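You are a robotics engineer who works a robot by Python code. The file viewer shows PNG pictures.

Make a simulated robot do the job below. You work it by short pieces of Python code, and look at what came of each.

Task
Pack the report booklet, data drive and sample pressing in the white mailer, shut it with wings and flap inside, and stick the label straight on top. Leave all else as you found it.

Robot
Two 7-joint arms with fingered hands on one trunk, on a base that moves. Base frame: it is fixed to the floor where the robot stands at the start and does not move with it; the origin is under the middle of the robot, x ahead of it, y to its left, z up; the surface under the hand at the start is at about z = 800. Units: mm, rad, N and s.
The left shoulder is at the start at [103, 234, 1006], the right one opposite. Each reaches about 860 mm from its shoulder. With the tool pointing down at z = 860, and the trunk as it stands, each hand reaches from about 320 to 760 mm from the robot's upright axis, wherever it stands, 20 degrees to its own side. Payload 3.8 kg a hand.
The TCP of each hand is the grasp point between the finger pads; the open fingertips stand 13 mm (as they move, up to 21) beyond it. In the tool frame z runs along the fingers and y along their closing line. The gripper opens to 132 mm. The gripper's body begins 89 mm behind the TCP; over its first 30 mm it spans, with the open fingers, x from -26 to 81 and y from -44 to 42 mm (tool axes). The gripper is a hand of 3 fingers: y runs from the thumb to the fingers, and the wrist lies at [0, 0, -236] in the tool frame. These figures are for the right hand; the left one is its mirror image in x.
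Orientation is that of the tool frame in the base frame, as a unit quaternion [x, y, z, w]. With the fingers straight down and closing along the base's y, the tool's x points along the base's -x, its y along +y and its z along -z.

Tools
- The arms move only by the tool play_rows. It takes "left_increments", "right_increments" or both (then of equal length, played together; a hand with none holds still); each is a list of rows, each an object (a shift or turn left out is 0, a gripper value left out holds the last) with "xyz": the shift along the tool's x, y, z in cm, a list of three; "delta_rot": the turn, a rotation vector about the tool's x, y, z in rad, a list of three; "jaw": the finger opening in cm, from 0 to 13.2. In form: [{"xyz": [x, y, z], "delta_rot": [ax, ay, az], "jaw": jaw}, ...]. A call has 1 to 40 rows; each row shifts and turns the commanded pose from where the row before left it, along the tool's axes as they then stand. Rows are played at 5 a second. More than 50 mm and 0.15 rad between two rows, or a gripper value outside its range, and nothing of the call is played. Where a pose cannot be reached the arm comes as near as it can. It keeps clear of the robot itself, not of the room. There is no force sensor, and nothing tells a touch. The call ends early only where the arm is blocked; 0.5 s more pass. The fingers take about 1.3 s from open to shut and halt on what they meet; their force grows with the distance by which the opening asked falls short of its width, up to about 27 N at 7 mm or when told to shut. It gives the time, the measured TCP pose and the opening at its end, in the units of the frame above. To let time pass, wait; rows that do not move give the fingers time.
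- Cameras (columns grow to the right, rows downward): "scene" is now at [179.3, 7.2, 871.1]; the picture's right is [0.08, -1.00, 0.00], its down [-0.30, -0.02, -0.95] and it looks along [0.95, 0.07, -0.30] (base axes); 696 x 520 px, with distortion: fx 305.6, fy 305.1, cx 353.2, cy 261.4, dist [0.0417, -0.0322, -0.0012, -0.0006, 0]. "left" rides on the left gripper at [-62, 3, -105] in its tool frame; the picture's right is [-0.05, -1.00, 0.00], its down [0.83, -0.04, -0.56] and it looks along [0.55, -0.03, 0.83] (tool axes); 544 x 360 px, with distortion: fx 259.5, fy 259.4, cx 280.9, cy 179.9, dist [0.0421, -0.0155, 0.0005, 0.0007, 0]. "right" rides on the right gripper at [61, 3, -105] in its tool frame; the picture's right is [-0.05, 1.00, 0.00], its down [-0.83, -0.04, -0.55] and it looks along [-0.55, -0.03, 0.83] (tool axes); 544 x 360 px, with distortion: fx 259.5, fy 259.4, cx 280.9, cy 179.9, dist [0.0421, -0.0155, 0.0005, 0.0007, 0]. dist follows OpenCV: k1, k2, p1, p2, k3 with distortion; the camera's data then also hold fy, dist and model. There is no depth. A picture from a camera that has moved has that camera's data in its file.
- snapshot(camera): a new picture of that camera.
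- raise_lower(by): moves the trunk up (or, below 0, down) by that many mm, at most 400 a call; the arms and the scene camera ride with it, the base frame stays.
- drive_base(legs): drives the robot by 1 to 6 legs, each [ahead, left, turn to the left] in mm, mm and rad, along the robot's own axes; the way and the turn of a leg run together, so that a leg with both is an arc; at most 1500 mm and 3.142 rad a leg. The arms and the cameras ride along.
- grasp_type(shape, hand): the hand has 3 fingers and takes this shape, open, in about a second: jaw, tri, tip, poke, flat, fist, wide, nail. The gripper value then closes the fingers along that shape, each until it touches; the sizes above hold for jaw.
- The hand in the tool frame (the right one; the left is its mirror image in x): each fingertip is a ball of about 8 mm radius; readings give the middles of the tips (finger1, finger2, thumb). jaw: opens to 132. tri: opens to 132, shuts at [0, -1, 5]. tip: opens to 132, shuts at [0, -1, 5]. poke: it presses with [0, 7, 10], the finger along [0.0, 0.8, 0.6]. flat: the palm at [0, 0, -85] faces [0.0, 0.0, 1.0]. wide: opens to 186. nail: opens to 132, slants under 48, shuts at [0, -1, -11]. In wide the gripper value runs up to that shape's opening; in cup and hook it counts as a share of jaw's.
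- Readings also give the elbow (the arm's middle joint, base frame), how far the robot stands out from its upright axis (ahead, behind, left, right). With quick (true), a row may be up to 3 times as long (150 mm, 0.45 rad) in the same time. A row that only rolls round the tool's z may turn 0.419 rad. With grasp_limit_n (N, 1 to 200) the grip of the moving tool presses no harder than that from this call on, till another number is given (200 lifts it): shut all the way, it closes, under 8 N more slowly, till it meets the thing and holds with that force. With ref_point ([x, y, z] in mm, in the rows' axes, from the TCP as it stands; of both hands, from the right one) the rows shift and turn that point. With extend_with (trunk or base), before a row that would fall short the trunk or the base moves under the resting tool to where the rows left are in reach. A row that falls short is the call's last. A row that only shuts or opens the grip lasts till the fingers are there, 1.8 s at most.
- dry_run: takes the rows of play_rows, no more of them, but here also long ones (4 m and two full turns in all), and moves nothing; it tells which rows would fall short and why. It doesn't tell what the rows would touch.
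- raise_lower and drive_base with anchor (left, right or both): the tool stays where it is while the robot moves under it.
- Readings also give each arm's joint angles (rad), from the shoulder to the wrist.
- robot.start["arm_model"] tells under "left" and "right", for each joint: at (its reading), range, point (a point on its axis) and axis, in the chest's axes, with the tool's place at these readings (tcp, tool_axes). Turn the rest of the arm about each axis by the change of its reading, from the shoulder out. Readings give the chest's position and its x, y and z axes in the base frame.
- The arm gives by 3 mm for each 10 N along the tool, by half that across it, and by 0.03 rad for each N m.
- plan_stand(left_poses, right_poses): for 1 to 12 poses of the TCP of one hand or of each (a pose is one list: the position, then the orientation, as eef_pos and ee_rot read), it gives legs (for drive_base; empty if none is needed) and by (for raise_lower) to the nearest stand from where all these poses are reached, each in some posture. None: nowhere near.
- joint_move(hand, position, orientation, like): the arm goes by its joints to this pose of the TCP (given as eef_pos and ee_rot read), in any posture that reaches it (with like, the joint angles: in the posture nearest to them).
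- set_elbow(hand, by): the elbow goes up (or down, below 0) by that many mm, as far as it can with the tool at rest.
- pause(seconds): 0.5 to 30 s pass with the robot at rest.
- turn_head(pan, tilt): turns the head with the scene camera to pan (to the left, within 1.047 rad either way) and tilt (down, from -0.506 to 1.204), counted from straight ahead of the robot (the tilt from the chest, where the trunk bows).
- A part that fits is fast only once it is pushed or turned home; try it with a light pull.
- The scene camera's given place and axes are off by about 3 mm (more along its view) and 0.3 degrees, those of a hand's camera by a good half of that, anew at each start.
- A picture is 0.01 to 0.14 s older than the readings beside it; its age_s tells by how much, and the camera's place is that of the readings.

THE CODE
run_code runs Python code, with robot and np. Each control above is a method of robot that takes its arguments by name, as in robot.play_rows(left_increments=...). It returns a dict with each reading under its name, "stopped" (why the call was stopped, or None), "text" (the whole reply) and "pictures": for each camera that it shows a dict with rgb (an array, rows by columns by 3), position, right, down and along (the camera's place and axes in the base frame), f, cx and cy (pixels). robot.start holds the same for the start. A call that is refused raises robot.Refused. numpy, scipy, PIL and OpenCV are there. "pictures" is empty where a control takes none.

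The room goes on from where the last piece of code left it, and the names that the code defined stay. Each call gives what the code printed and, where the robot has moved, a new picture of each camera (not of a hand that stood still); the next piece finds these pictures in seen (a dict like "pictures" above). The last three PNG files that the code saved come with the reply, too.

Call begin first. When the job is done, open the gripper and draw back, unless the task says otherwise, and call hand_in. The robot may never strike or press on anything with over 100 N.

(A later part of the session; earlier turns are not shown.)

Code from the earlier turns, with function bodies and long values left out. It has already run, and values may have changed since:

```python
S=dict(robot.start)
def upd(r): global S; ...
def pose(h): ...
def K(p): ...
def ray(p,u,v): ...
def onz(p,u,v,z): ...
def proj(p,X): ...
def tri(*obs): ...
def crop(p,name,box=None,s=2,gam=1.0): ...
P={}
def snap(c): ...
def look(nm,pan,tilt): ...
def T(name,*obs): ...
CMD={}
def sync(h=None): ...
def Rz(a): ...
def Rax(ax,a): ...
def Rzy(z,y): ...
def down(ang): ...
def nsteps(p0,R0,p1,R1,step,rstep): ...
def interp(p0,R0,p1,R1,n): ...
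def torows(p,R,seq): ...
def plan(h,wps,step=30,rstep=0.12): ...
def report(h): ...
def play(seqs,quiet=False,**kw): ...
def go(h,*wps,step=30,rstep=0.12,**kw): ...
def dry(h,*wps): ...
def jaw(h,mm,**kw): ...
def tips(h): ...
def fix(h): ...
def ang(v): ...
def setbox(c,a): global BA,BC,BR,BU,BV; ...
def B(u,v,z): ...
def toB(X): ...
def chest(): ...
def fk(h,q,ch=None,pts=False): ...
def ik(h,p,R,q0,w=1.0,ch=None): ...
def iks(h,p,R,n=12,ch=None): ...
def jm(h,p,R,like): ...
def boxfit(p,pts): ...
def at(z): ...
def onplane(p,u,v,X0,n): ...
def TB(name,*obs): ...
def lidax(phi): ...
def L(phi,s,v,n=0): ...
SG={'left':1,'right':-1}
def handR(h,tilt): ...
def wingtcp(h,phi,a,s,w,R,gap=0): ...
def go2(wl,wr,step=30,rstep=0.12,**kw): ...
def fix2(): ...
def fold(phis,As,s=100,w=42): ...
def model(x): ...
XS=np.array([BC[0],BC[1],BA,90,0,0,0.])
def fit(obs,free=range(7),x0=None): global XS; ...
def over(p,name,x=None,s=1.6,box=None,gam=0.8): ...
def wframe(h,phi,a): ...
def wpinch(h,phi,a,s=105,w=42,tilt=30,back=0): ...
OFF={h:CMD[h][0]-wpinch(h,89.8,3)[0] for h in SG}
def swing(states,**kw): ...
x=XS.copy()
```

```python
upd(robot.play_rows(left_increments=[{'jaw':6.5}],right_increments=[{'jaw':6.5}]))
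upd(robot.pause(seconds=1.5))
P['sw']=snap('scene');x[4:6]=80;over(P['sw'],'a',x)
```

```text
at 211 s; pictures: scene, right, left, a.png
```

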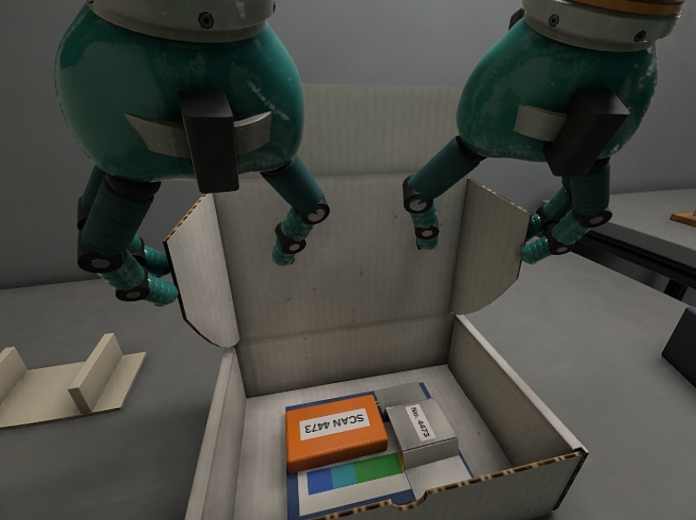

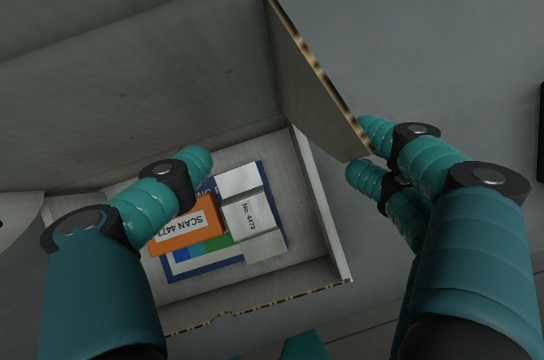

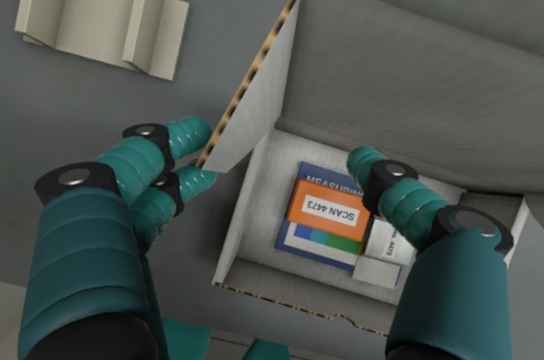

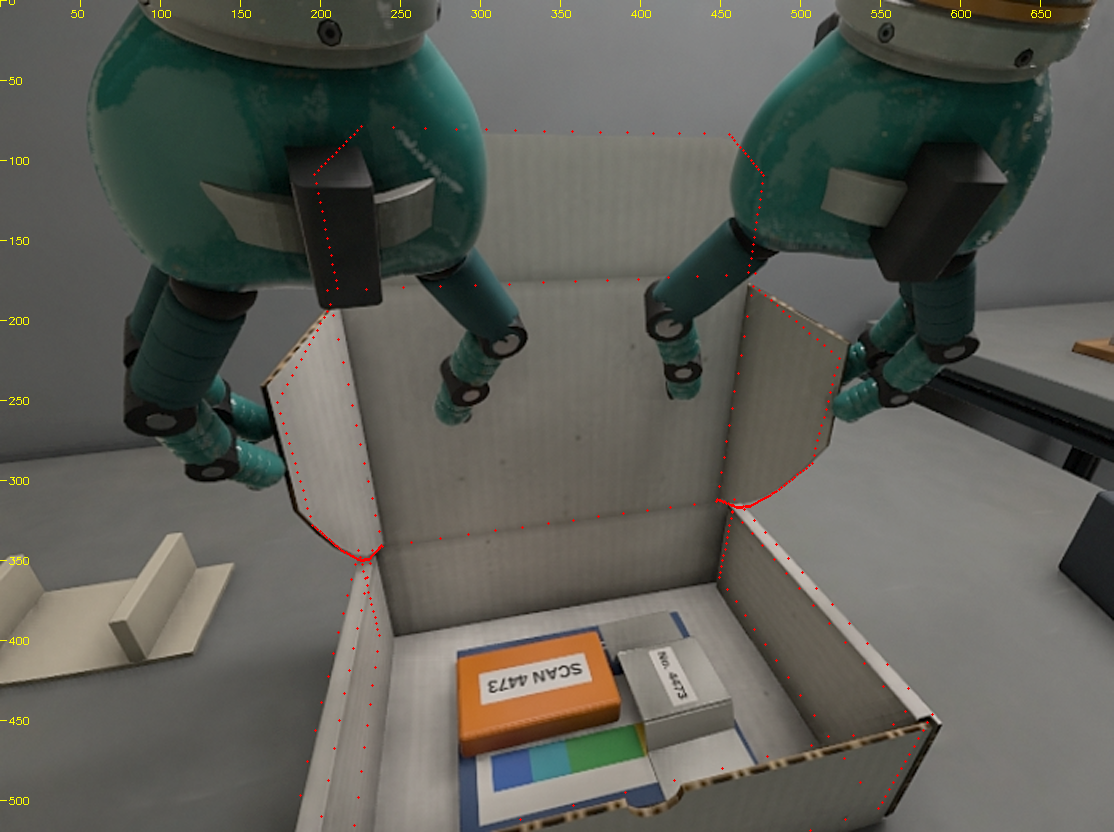

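```python
swing([(89.8,a) for a in np.linspace(99,62,8)])
upd(robot.pause(seconds=1.0))
P['sx']=snap('scene');x[4:6]=60;over(P['sx'],'a',x)
```

```text
left at [404.7  99.9 979.9] err [ 0.4 -1.3 -2.4] rot err 0.3 deg gap 64.6 j [ 1.52  1.08 -1.32  2.38 -2.1   1.32 -0.2 ] elb [278.6, 434.1, 1221.2]
right at [ 440.1 -162.   982.4] err [-1.2 -1.5  0.1] rot err 0.3 deg gap 65.3 j [ 1.09  1.24 -0.87  2.25 -1.92  1.22 -0.93] elb [214.6, -498.7, 1161.0]
at 214 s; pictures: scene, right, left, a.png
```

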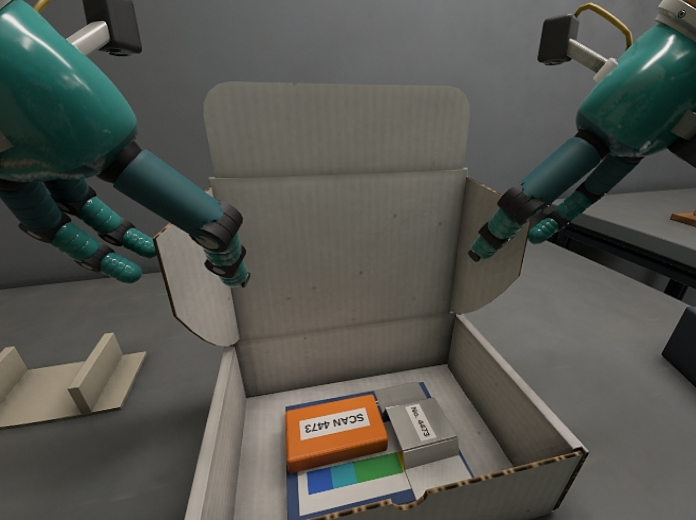

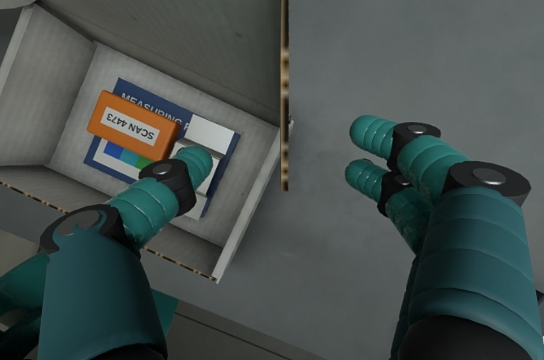

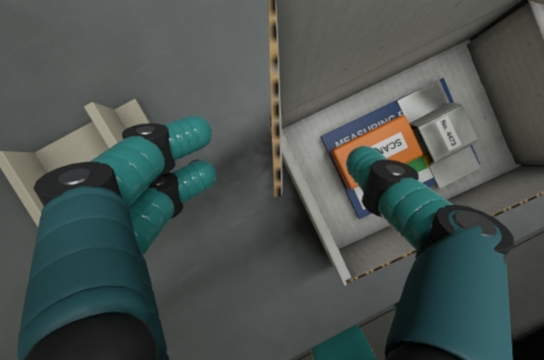

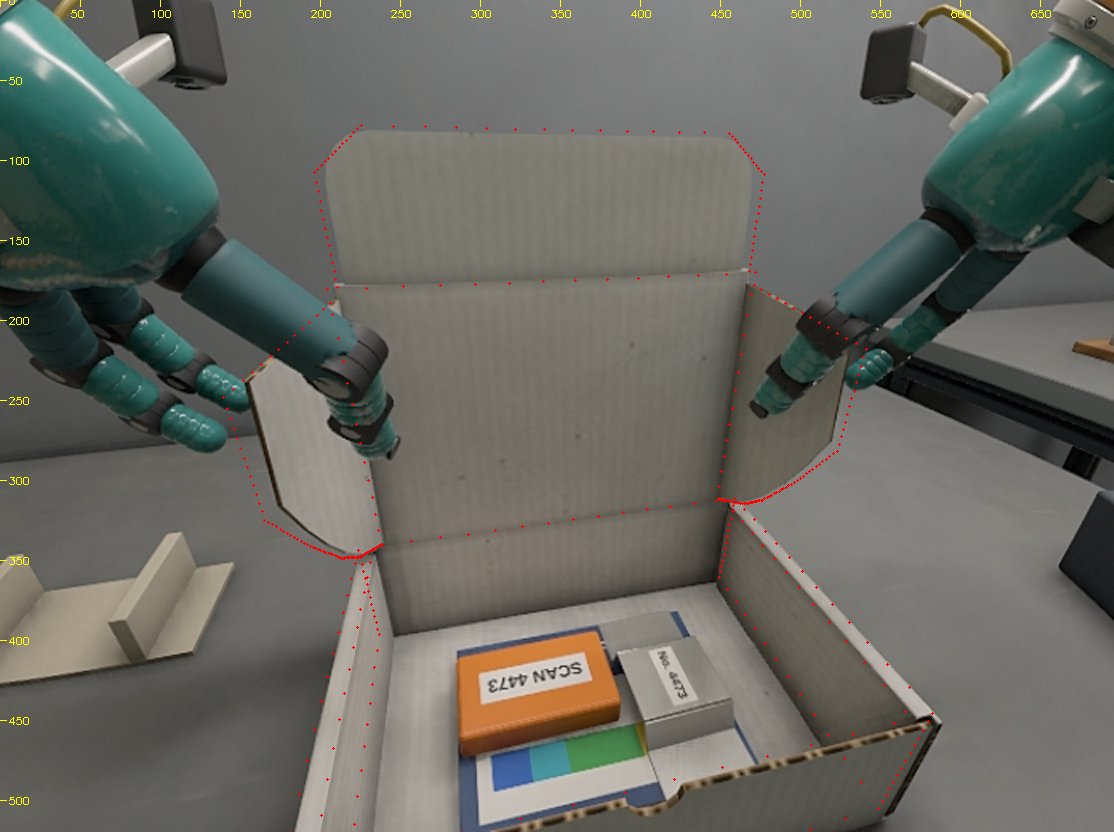

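```python
P['l11']=seen['left'];P['r19']=seen['right']
fit({'sx':{'FRout':(588,452),'BLin':(234,346),'BRin':(452,315.5),'flBL':(246,397),'flBR':(447,364),'FRb':(556,509),'wLtip':(154,239),'wL2':(174,317),'wR2':(519,275),'lidL':(208.5,178),'lidR':(467,168.5),'fL2':(226,82),'fR2':(450,85)},
 'l11':{'wLtip':(278,195)},'r19':{'wRtip':(285,190)}},x0=[*XS[:3],93,65,65,0])
over(P['sx'],'a');over(P['l11'],'b',s=2);over(P['r19'],'c',s=2)
```

```text
cx,cy,yaw,phi,wL,wR,flap [378.7 -36.3   7.6  96.3  65.2  63.7   9.6] max res px 5.5
at 214 s; pictures: a.png, b.png, c.png
```

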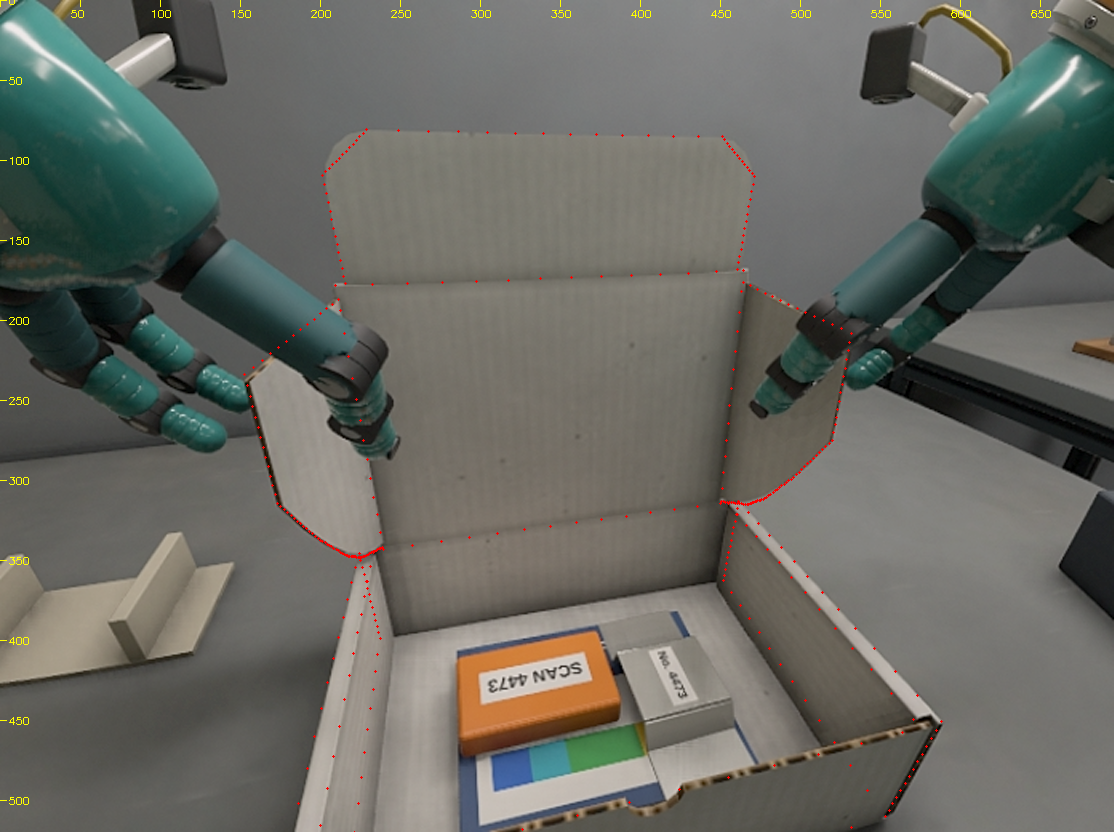

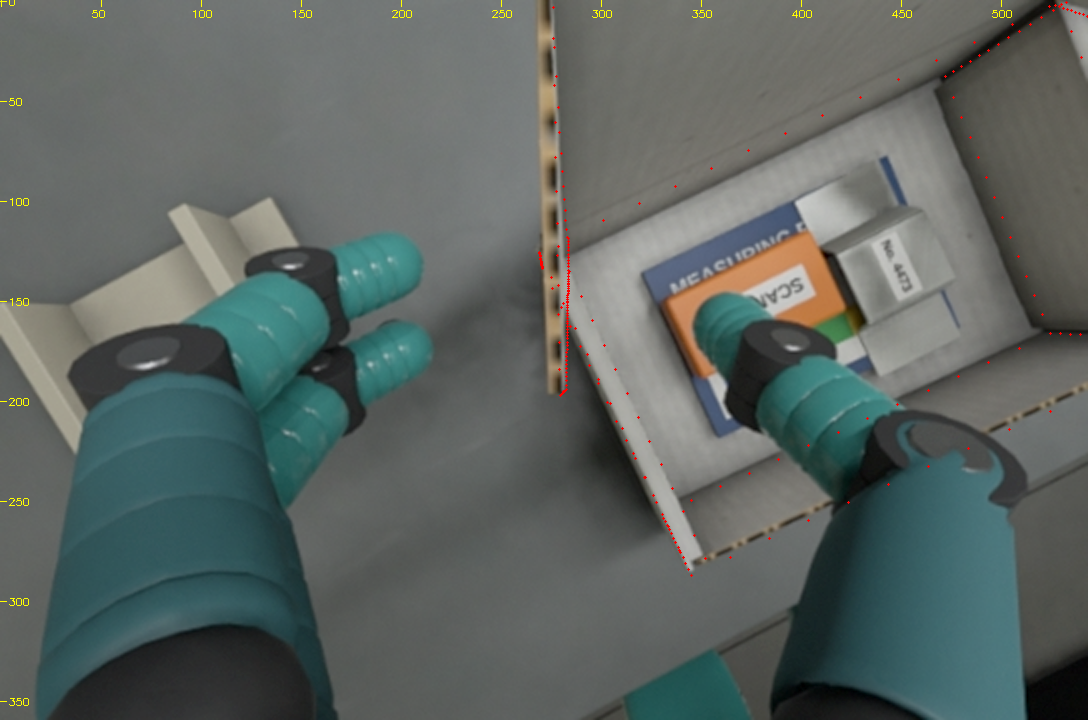

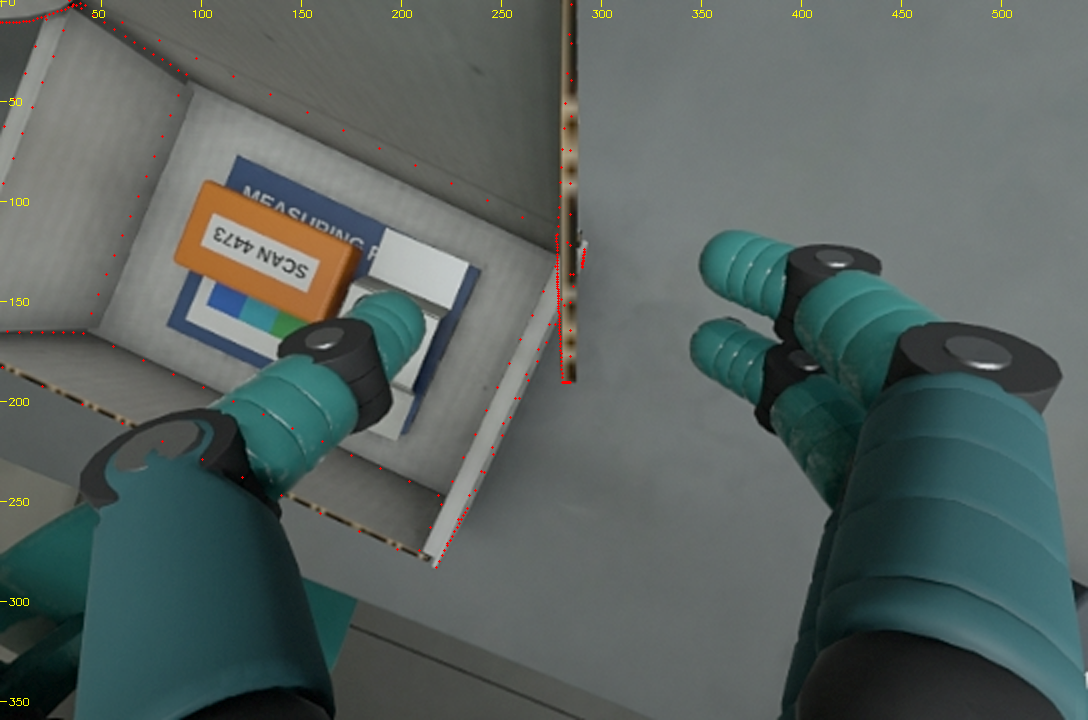

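```python
def fframe(phi,b):
    d,m=lidax(phi);F=np.radians(b);return d*np.cos(F)+m*np.sin(F),-d*np.sin(F)+m*np.cos(F)
def fpinch(h,phi,b,t=45,v=65,tilt=45,back=0):
    g,f=fframe(phi,b);k=np.radians(tilt)
    z=-g*np.cos(k)-SG[h]*BV*np.sin(k);R=Rzy(z,-f)
    return L(phi,155.5,SG[h]*v)+t*g-z*(4+back),R
go2(*[[(CMD[h][0]-CMD[h][1][:,2]*65,None)] for h in SG],step=20)
for h in SG:
    dry(h,(B(50,SG[h]*190,1110),wpinch(h,90,20)[1]),fpinch(h,96,0,back=80),fpinch(h,96,0),*[fpinch(h,96,b) for b in (30,60,90,110)],fpinch(h,96,70),fpinch(h,96,70,back=70))
    q=S[h+'_joint angles']
    for b in(0,55,110):
        q,er=ik(h,*fpinch(h,96,b),q,0.5);print(b,np.round(q,2),er,[x.round() for x in fk(h,q,None,True)[2][3:6]])
```

```text
left at [ 373.5  112.8 1035.2] err [-0.1  0.3 -3.3] rot err 0.2 deg gap 64.6 j [ 1.61  1.18 -1.22  2.48 -1.91  1.37 -0.19] elb [257.8, 448.2, 1259.6]
right at [ 411.9 -179.8 1038.5] err [-2.8 -0.3 -0. ] rot err 0.1 deg gap 65.3 j [ 1.15  1.38 -0.78  2.33 -1.74  1.24 -0.94] elb [186.2, -518.2, 1205.8]
DRY left left hand would fall short: row 7, 8, 9 (row 7: joint 5, 7 at its end (1 is at the shoulder); short by 12.0 mm and 0.262 rad; the last pose is in reach with the trunk moved by -300.0 mm; with extend_with the robot looks for a place from which the rows are in reach)
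left fingertips at the last pose, as now bent (base frame): [[386.0, 70.0, 1107.0], [399.0, 89.0, 1100.0], [356.0, 76.0, 1030.0]]
0 [ 1.2  0.9 -0.7  1.7 -1.3  1.3 -2. ] 0.005265086099570162 [array([ 281.,  426., 1141.]), array([ 356.,  368., 1171.]), array([ 464.,  212., 1242.])]
55 [ 0.8  0.9 -0.6  2.4 -2.4  1.1 -1.9] 0.0036664433011407145 [array([ 218.,  455., 1052.]), array([ 258.,  371., 1086.]), array([ 281.,  188., 1170.])]
110 [ 0.2  0.6 -0.5  2.3 -2.9  0.2 -3. ] 26.91690709481075 [array([ 49., 410., 908.]), array([127., 348., 919.]), array([254., 208., 990.])]
DRY right every row is in reach
right fingertips at the last pose, as now bent (base frame): [[411.0, -139.0, 1110.0], [429.0, -154.0, 1103.0], [384.0, -152.0, 1032.0]]
0 [ 1.2  0.8 -0.6  1.4 -1.2  1.6 -2.4] 0.004802281144308717 [array([ 293., -402., 1128.]), array([ 382., -368., 1158.]), array([ 526., -254., 1242.])]
55 [ 0.6  0.9 -0.2  2.2 -1.8  1.  -2.7] 0.0027659816190114695 [array([ 171., -472., 1021.]), array([ 244., -418., 1063.]), array([ 343., -278., 1170.])]
110 [ 0.3  1.  -0.6  2.1 -2.6 -0.2 -3. ] 0.003659663833811755 [array([  88., -497.,  999.]), array([ 167., -439.,  979.]), array([ 297., -284.,  977.])]
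at 216 s; pictures: scene, right, left
```

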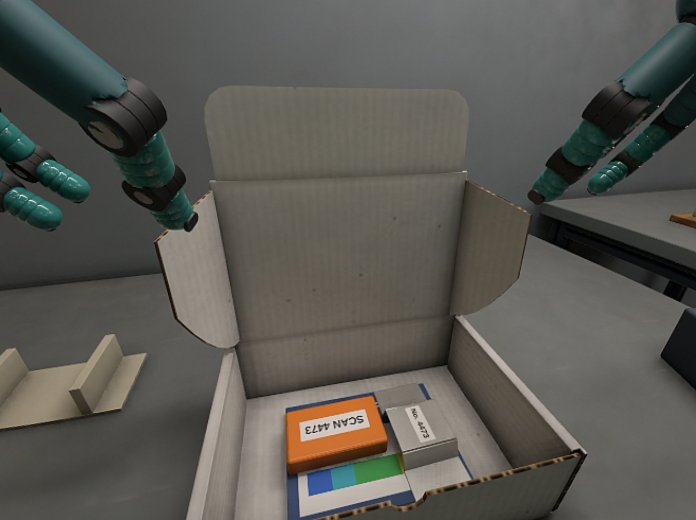

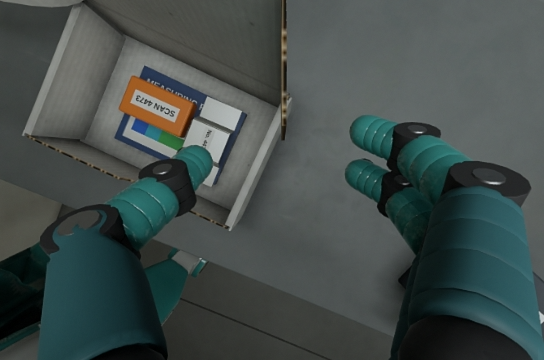

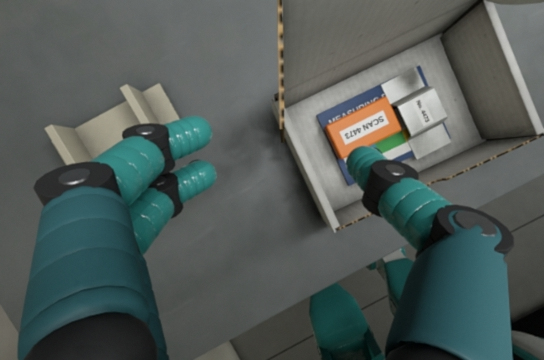

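```python
def fpinch(h,phi,b,t=45,v=65,tilt=45,back=0,flip=True):
    g,f=fframe(phi,b);k=np.radians(tilt)
    z=-g*np.cos(k)-SG[h]*BV*np.sin(k);R=Rzy(z,f if flip else -f)
    return L(phi,155.5,SG[h]*v)+t*g-z*(4+back),R
for tilt in (45,58):
  for h in SG:
    dry(h,(B(40,SG[h]*230,1120),handR(h,40)),fpinch(h,96,0,tilt=tilt,back=80),fpinch(h,96,0,tilt=tilt),*[fpinch(h,96,b,tilt=tilt) for b in (30,60,90,110)],fpinch(h,96,70,tilt=tilt),fpinch(h,96,70,tilt=tilt,back=70))
    q=np.array([1.2,.9,-.7,1.6,-1.3,1.4,1.0])
    for b in(0,55,110):
        q,er=ik(h,*fpinch(h,96,b,tilt=tilt),q,0.5);print(b,np.round(q,2),round(er,1),[x.round() for x in fk(h,q,None,True)[2][3:6]])
```

```text
DRY left left hand would fall short: row 9 (row 9: joint 4 at its end (1 is at the shoulder); short by 62.0 mm and 0.0 rad; the last pose is in reach with the trunk moved by -300.0 mm; with extend_with the robot looks for a place from which the rows are in reach)
left fingertips at the last pose, as now bent (base frame): [[364.0, 85.0, 1028.0], [351.0, 66.0, 1035.0], [393.0, 81.0, 1106.0]]
0 [ 1.2  0.9 -0.7  1.7 -1.3  1.3  1.2] 0.0 [array([ 281.,  422., 1133.]), array([ 357.,  365., 1165.]), array([ 464.,  212., 1242.])]
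55 [ 0.8  0.9 -0.6  2.4 -2.4  1.1  1.2] 0.0 [array([ 217.,  452., 1046.]), array([ 257.,  369., 1082.]), array([ 281.,  188., 1170.])]
110 [ 0.1  0.4 -0.5  2.3 -2.9  0.3 -0.1] 0.0 [array([ 10., 352., 877.]), array([ 93., 298., 892.]), array([235., 182., 977.])]
DRY right every row is in reach
right fingertips at the last pose, as now bent (base frame): [[393.0, -159.0, 1029.0], [376.0, -144.0, 1036.0], [420.0, -147.0, 1108.0]]
0 [ 1.2  0.8 -0.6  1.4 -1.2  1.6  0.7] 0.0 [array([ 292., -408., 1138.]), array([ 381., -372., 1166.]), array([ 526., -254., 1242.])]
55 [ 0.6  1.  -0.3  2.2 -1.8  1.   0.5] 0.0 [array([ 170., -483., 1038.]), array([ 243., -426., 1075.]), array([ 343., -278., 1170.])]
110 [ 0.3  1.  -0.7  2.1 -2.4 -0.2  0. ] 0.0 [array([  93., -500., 1007.]), array([ 170., -442.,  985.]), array([ 297., -284.,  977.])]
DRY left every row is in reach
left fingertips at the last pose, as now bent (base frame): [[375.0, 94.0, 1022.0], [359.0, 79.0, 1031.0], [402.0, 92.0, 1100.0]]
0 [ 1.   0.9 -0.6  1.8 -1.3  1.1  1.1] 0.0 [array([ 255.,  439., 1092.]), array([ 335.,  388., 1121.]), array([ 455.,  245., 1200.])]
55 [ 0.6  0.9 -0.5  2.3 -2.1  0.8  0.8] 0.0 [array([ 178.,  464., 1017.]), array([ 239.,  392., 1051.]), array([ 309.,  226., 1142.])]
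110 [ 0.3  0.8 -0.6  2.2 -2.8  0.1  0.2] 0.0 [array([ 81., 447., 942.]), array([155., 379., 942.]), array([272., 221., 987.])]
DRY right every row is in reach
right fingertips at the last pose, as now bent (base frame): [[407.0, -165.0, 1023.0], [387.0, -155.0, 1032.0], [432.0, -156.0, 1102.0]]
0 [ 1.1  0.8 -0.5  1.4 -1.1  1.5  0.6] 0.0 [array([ 275., -417., 1101.]), array([ 368., -390., 1125.]), array([ 526., -288., 1200.])]
55 [ 0.6  0.9 -0.2  2.  -1.4  1.   0.1] 0.0 [array([ 165., -466., 1007.]), array([ 249., -426., 1042.]), array([ 380., -307., 1142.])]
110 [ 0.2  0.4  0.   1.9 -1.3  1.  -1.3] 0.0 [array([  65., -358.,  886.]), array([ 163., -350.,  901.]), array([ 343., -312.,  987.])]
at 216 s; pictures: scene
```

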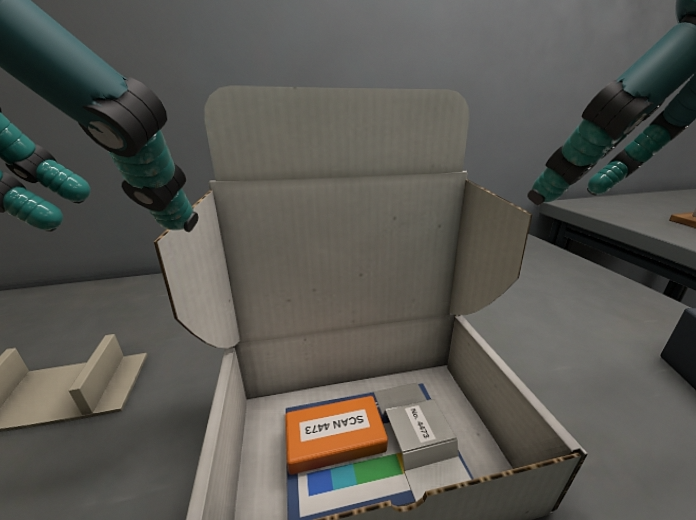

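```python
go2(*[[(B(30,SG[h]*250,1100),handR(h,40))] for h in SG])
upd(robot.drive_base(legs=[[-80,0,0]]));sync()
print(S['robot x, y, heading'],S['chest position'])
for h in SG:
    dry(h,fpinch(h,96,0,v=52,back=90),fpinch(h,96,0,v=52),*[fpinch(h,96,b,v=52) for b in (30,60,90,110)],fpinch(h,96,70,v=52),fpinch(h,96,70,v=52,back=70))
    q=np.array([1.2,.9,-.7,1.6,-1.3,1.4,1.0])
    for b in(0,30,55,80,110):
        q,er=ik(h,*fpinch(h,96,b,v=52),q,0.5);print(b,np.round(q,2),round(er,1),[x.round() for x in fk(h,q,None,True)[2][3:6]])
over(look('sy',-0.06,0.4),'a')
```

```text
left at [ 376.   215.3 1098.9] err [ 0.5 -0.2 -1.1] rot err 0.1 deg gap 64.7 j [ 1.3   1.7  -1.01  2.07 -0.8   1.07 -0.85] elb [112.3, 541.4, 1270.5]
right at [ 439.  -280.7 1101.5] err [-2.4 -0.6  1.5] rot err 0.2 deg gap 65.3 j [ 1.13  1.39 -0.69  1.53 -0.89  1.59 -1.2 ] elb [181.3, -519.0, 1206.8]
[-82.1, -0.9, 0.004] [-99.5, -0.4, 1185.6]
DRY left every row is in reach
left fingertips at the last pose, as now bent (base frame): [[366.0, 73.0, 1030.0], [354.0, 53.0, 1037.0], [394.0, 69.0, 1108.0]]
0 [ 1.3  0.7 -0.7  1.3 -1.3  1.4  0.9] 0.0 [array([ 235.,  364., 1148.]), array([ 323.,  325., 1172.]), array([ 466.,  199., 1242.])]
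30 [ 1.1  0.9 -0.7  1.8 -1.8  1.1  1. ] 0.0 [array([ 200.,  416., 1118.]), array([ 269.,  350., 1149.]), array([ 357.,  185., 1225.])]
55 [ 0.9  0.9 -0.7  2.1 -2.3  1.   1.1] 0.0 [array([ 168.,  431., 1068.]), array([ 224.,  354., 1095.]), array([ 283.,  175., 1170.])]
80 [ 0.6  0.7 -0.6  2.2 -2.9  0.8  0.8] 0.0 [array([106., 410., 971.]), array([166., 335., 998.]), array([ 239.,  169., 1088.])]
110 [ 0.3  0.4 -0.5  2.  -2.9  0.2 -0. ] 0.0 [array([ 11., 344., 888.]), array([ 94., 290., 900.]), array([237., 169., 977.])]
DRY right every row is in reach
right fingertips at the last pose, as now bent (base frame): [[392.0, -144.0, 1029.0], [375.0, -130.0, 1037.0], [419.0, -133.0, 1108.0]]
0 [ 1.4  0.7 -0.7  0.9 -1.2  1.6  0.5] 0.0 [array([ 251., -334., 1168.]), array([ 348., -320., 1184.]), array([ 525., -241., 1242.])]
30 [ 1.1  0.9 -0.5  1.6 -1.4  1.2  0.5] 0.0 [array([ 195., -421., 1108.]), array([ 281., -380., 1140.]), array([ 416., -255., 1225.])]
55 [ 0.8  0.9 -0.4  1.9 -1.7  0.9  0.3] 0.0 [array([ 141., -456., 1057.]), array([ 221., -405., 1086.]), array([ 341., -265., 1170.])]
80 [ 0.6  0.9 -0.4  2.  -1.9  0.6 -0. ] 0.0 [array([  84., -463., 1003.]), array([ 168., -411., 1021.]), array([ 297., -271., 1088.])]
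110 [ 0.6  1.  -0.9  1.9 -2.3 -0.3  0. ] 0.0 [array([  88., -480., 1029.]), array([ 167., -425., 1002.]), array([ 296., -271.,  977.])]
at 220 s; pictures: scene, right, left, a.png
```

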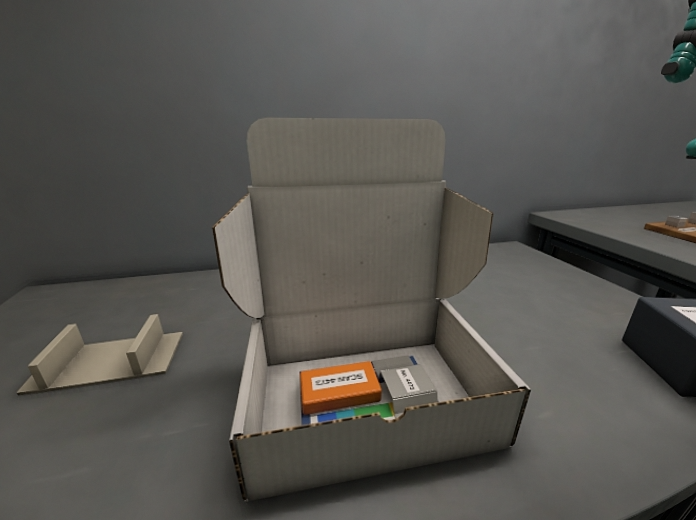

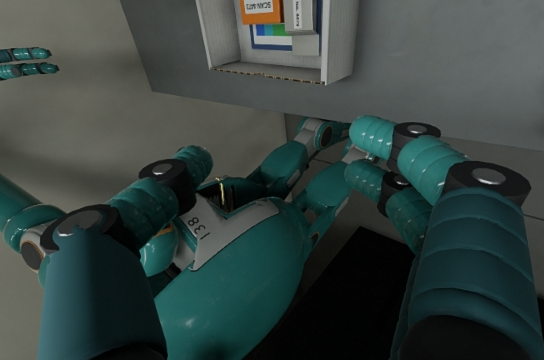

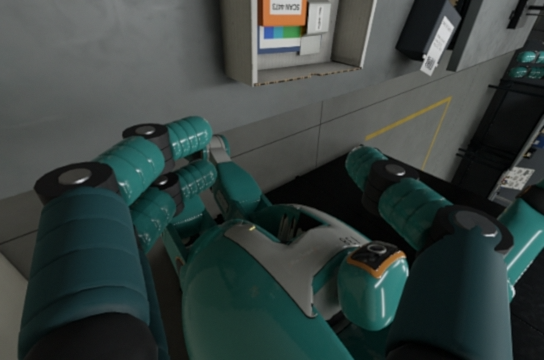

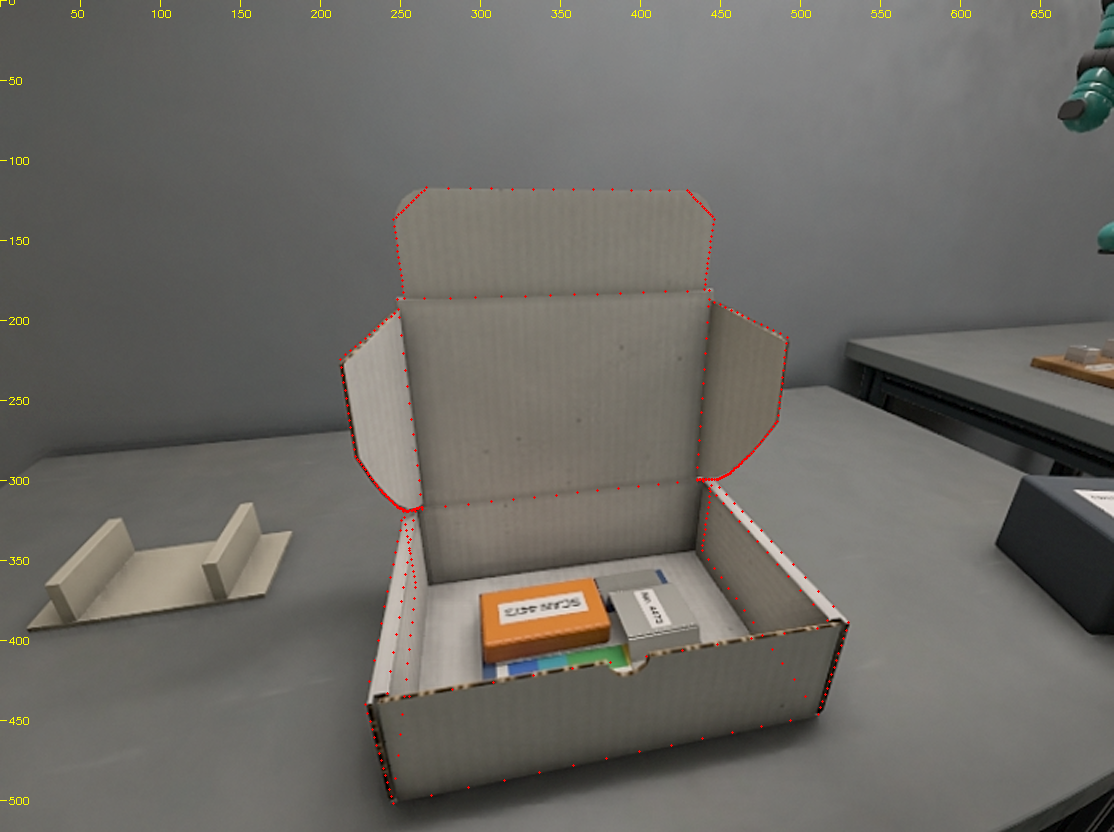

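```python
upd(robot.play_rows(left_increments=[{'jaw':4.5}],right_increments=[{'jaw':4.5}]))
go2(*[[(B(40,SG[h]*200,1140),fpinch(h,96,3)[1]),fpinch(h,96,3,v=52,back=85)] for h in SG])
fix2()
P['l12']=snap('left');P['r20']=snap('right')
over(P['l12'],'a',s=2);over(P['r20'],'b',s=2)
```

```text
left at [ 463.4   92.  1135.3] err [-0.2  1.  -1.1] rot err 0.5 deg gap 44.1 j [ 1.67  1.06 -1.26  1.37 -0.81  1.15  0.73] elb [199.0, 420.3, 1262.6]
right at [ 492.1 -137.7 1136.9] err [-1.8 -0.8  0.5] rot err 0.7 deg gap 43.8 j [ 1.62  0.84 -1.04  0.83 -0.89  1.64  0.33] elb [239.6, -363.2, 1236.8]
left at [ 464.7   90.6 1137.7] err [ 1.1 -0.4  1.3] rot err 0.2 deg gap 44.1 j [ 1.68  1.06 -1.26  1.36 -0.8   1.16  0.73] elb [197.5, 420.6, 1264.3]
right at [ 493.5 -136.  1134.5] err [-0.4  0.9 -1.9] rot err 0.4 deg gap 43.8 j [ 1.62  0.83 -1.04  0.8  -0.89  1.65  0.33] elb [239.2, -359.4, 1237.0]
at 228 s; pictures: scene, right, left, a.png, b.png
```

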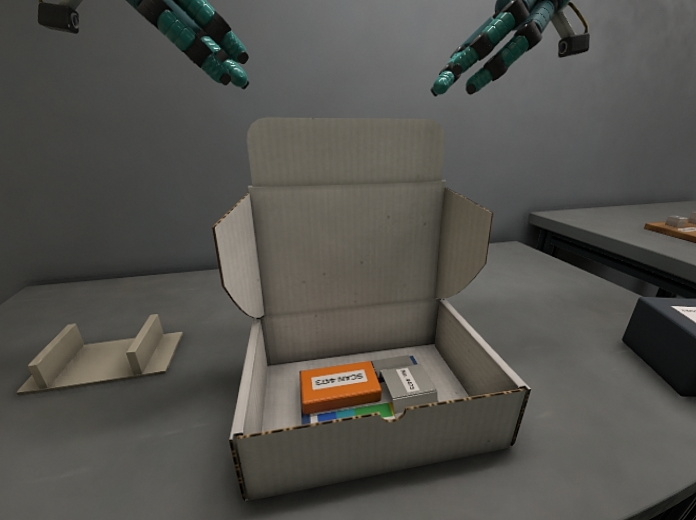

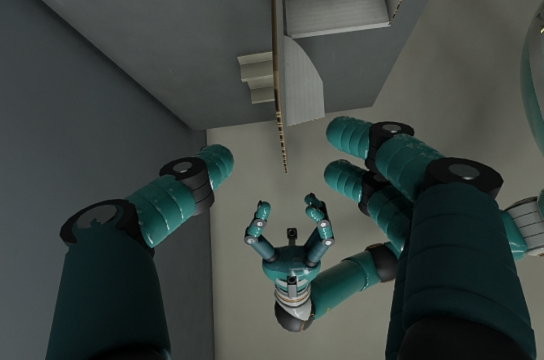

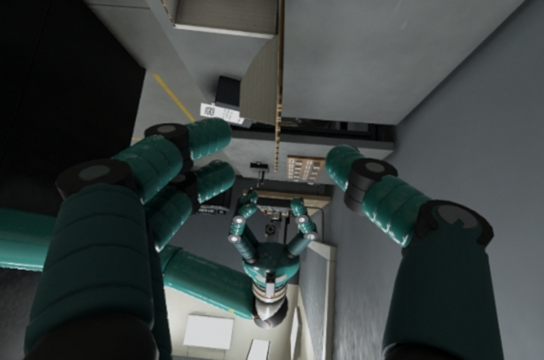

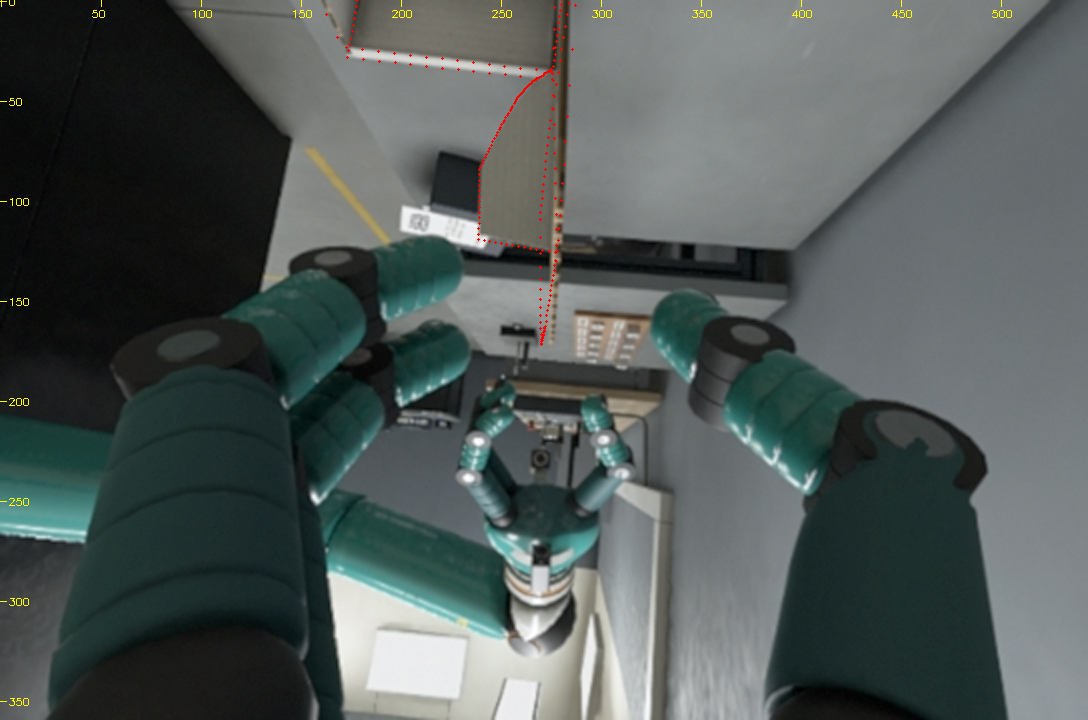

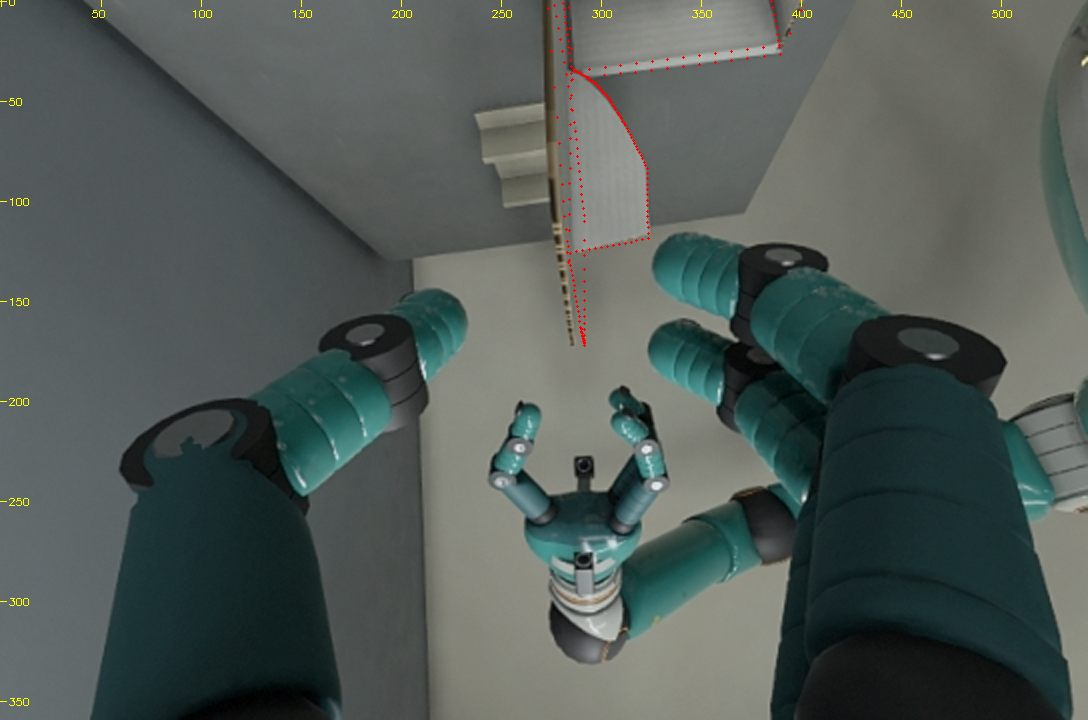

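```python
go2(*[[fpinch(h,96,3,v=52)] for h in SG],step=15)
upd(robot.play_rows(left_increments=[{'jaw':0}],right_increments=[{'jaw':0}],grasp_limit_n=22))
print(S['left_fingertips'],S['right_fingertips'])
def fswing(states,**kw):
    return play({h:[fpinch(h,*st,v=52) for st in states] for h in SG},**kw)
fswing([(96,b) for b in np.linspace(7,55,12)])
x=XS.copy();x[6]=55
P['sz']=snap('scene');over(P['sz'],'a',x,s=2.2,box=(130,20,600,510))
```

```text
left at [ 468.    31.4 1077.6] err [-0.4  0.4  1.2] rot err 0.2 deg gap 44.1 j [ 1.63  0.93 -1.31  1.38 -0.88  1.    0.78] elb [223.0, 390.7, 1238.3]
right at [ 482.1  -77.4 1075.6] err [-0.7  0.3 -0.8] rot err 0.4 deg gap 43.8 j [ 1.52  0.79 -1.06  1.   -0.92  1.45  0.41] elb [243.1, -360.1, 1201.2]
[[-11.5, 7.3, 5.5], [11.6, 8.4, 5.2], [-0.1, -6.9, 2.6]] [[12.8, 7.1, 4.7], [-12.1, 6.9, 5.5], [0.6, -6.9, 4.5]]
left at [ 429.4   25.6 1064.4] err [-0.7 -0.3  4.4] rot err 0.5 deg gap 0.8 j [ 1.51  1.14 -1.4   2.15 -2.53  0.57  1.69] elb [181.6, 453.2, 1229.7]
right at [ 444.2  -80.8 1061.1] err [-0.4  2.   1.1] rot err 0.1 deg gap 0.0 j [ 1.17  1.22 -1.01  1.92 -1.43  0.49  0.32] elb [144.5, -488.4, 1176.0]
at 235 s; pictures: scene, right, left, a.png
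```

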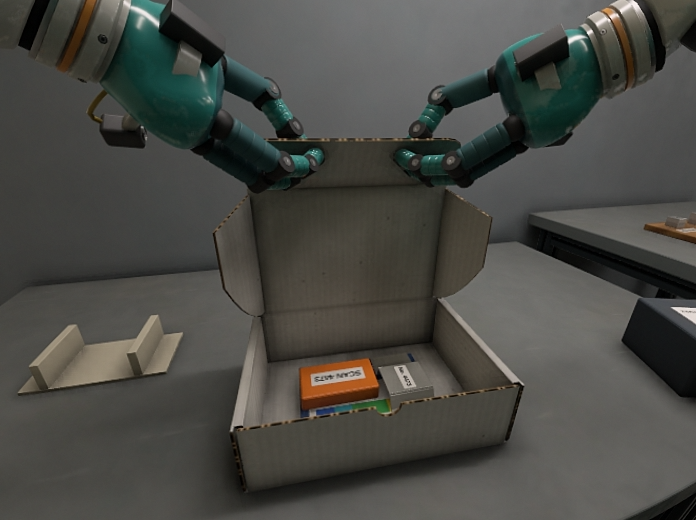

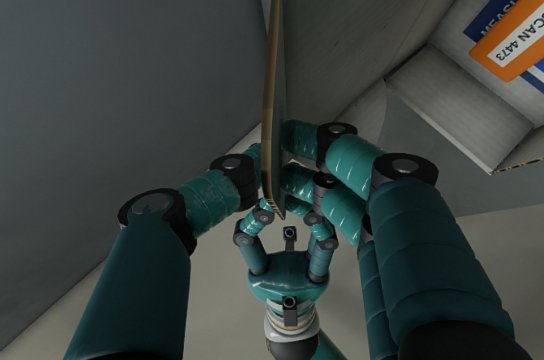

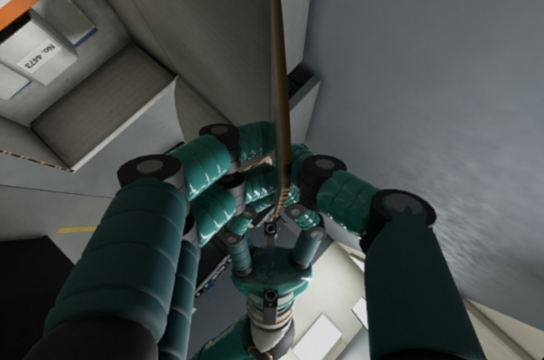

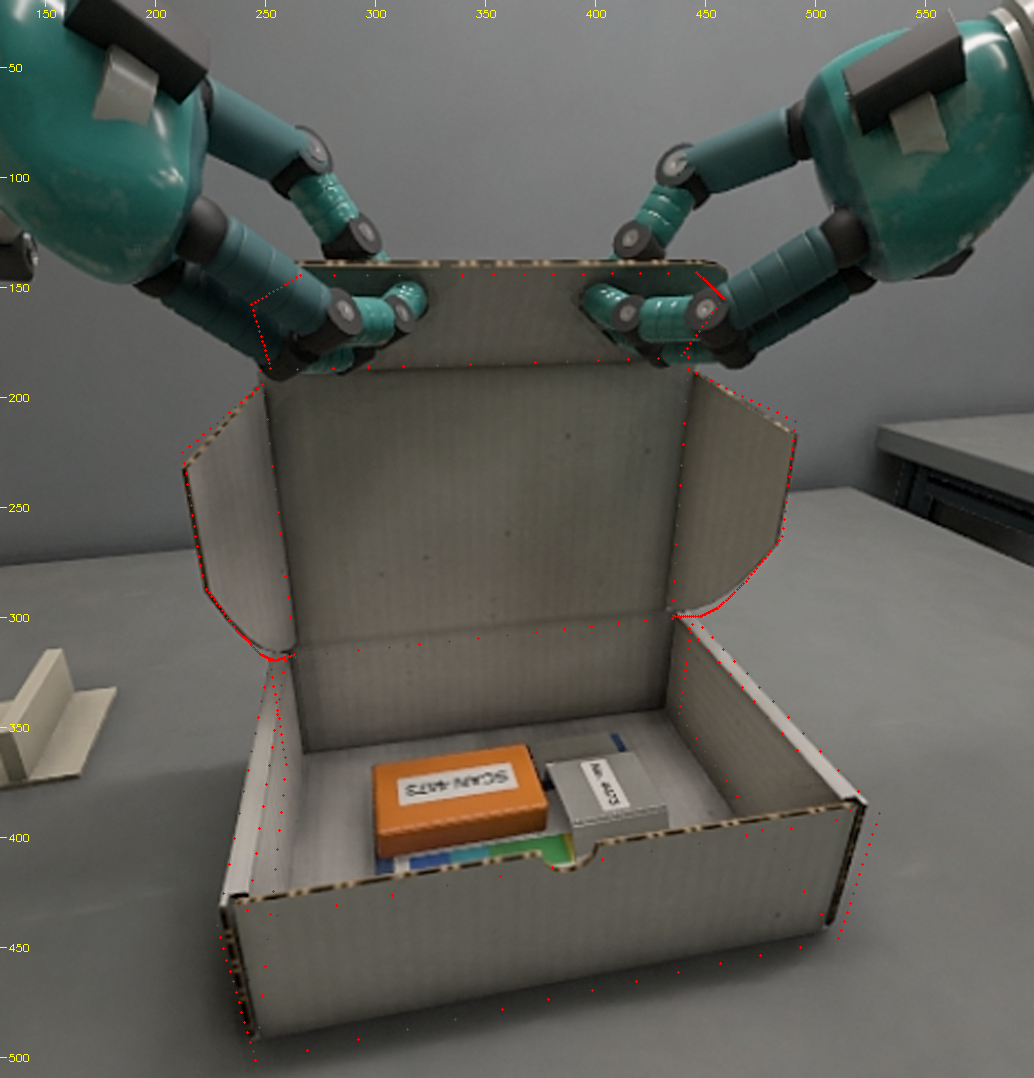

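```python
for h in SG: dry(h,*[fpinch(h,96,b,v=52) for b in np.linspace(59,112,14)])
for st in (np.linspace(59,71,4),np.linspace(75,87,4)):
    fswing([(96,b) for b in st])
x=XS.copy();x[6]=82
P['sz']=snap('scene');over(P['sz'],'a',x,s=2.2,box=(130,20,600,510))
```

```text
DRY left every row is in reach
left fingertips at the last pose, as now bent (base frame): [[434.0, 31.0, 1013.0], [419.0, 12.0, 1010.0], [422.0, 22.0, 1024.0]]
DRY right every row is in reach
right fingertips at the last pose, as now bent (base frame): [[448.0, -86.0, 1012.0], [430.0, -71.0, 1008.0], [434.0, -80.0, 1024.0]]
left at [ 422.    24.4 1052.1] err [-0.9 -0.5  3.2] rot err 0.4 deg gap 0.1 j [ 1.04  1.   -0.99  2.23 -2.85  0.76  1.41] elb [161.8, 455.6, 1103.3]
right at [ 437.6  -83.8 1050.4] err [ 0.2 -0.   1.5] rot err 0.2 deg gap 0.0 j [ 1.03  1.24 -1.01  2.03 -1.88  0.22  0.48] elb [125.8, -498.6, 1151.2]
left at [ 419.5   22.2 1039.5] err [ 0.4 -2.2  3.4] rot err 0.3 deg gap 0.1 j [ 0.47  0.5  -0.48  2.2  -2.85  0.74  0.49] elb [65.5, 370.0, 918.2]
right at [ 433.9  -84.4 1038.4] err [ 0.4 -0.1  2.3] rot err 0.3 deg gap 0.0 j [ 0.74  1.11 -0.8   2.03 -2.28  0.12  0.45] elb [101.2, -497.3, 1073.7]
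at 238 s; pictures: scene, right, left, a.png
```

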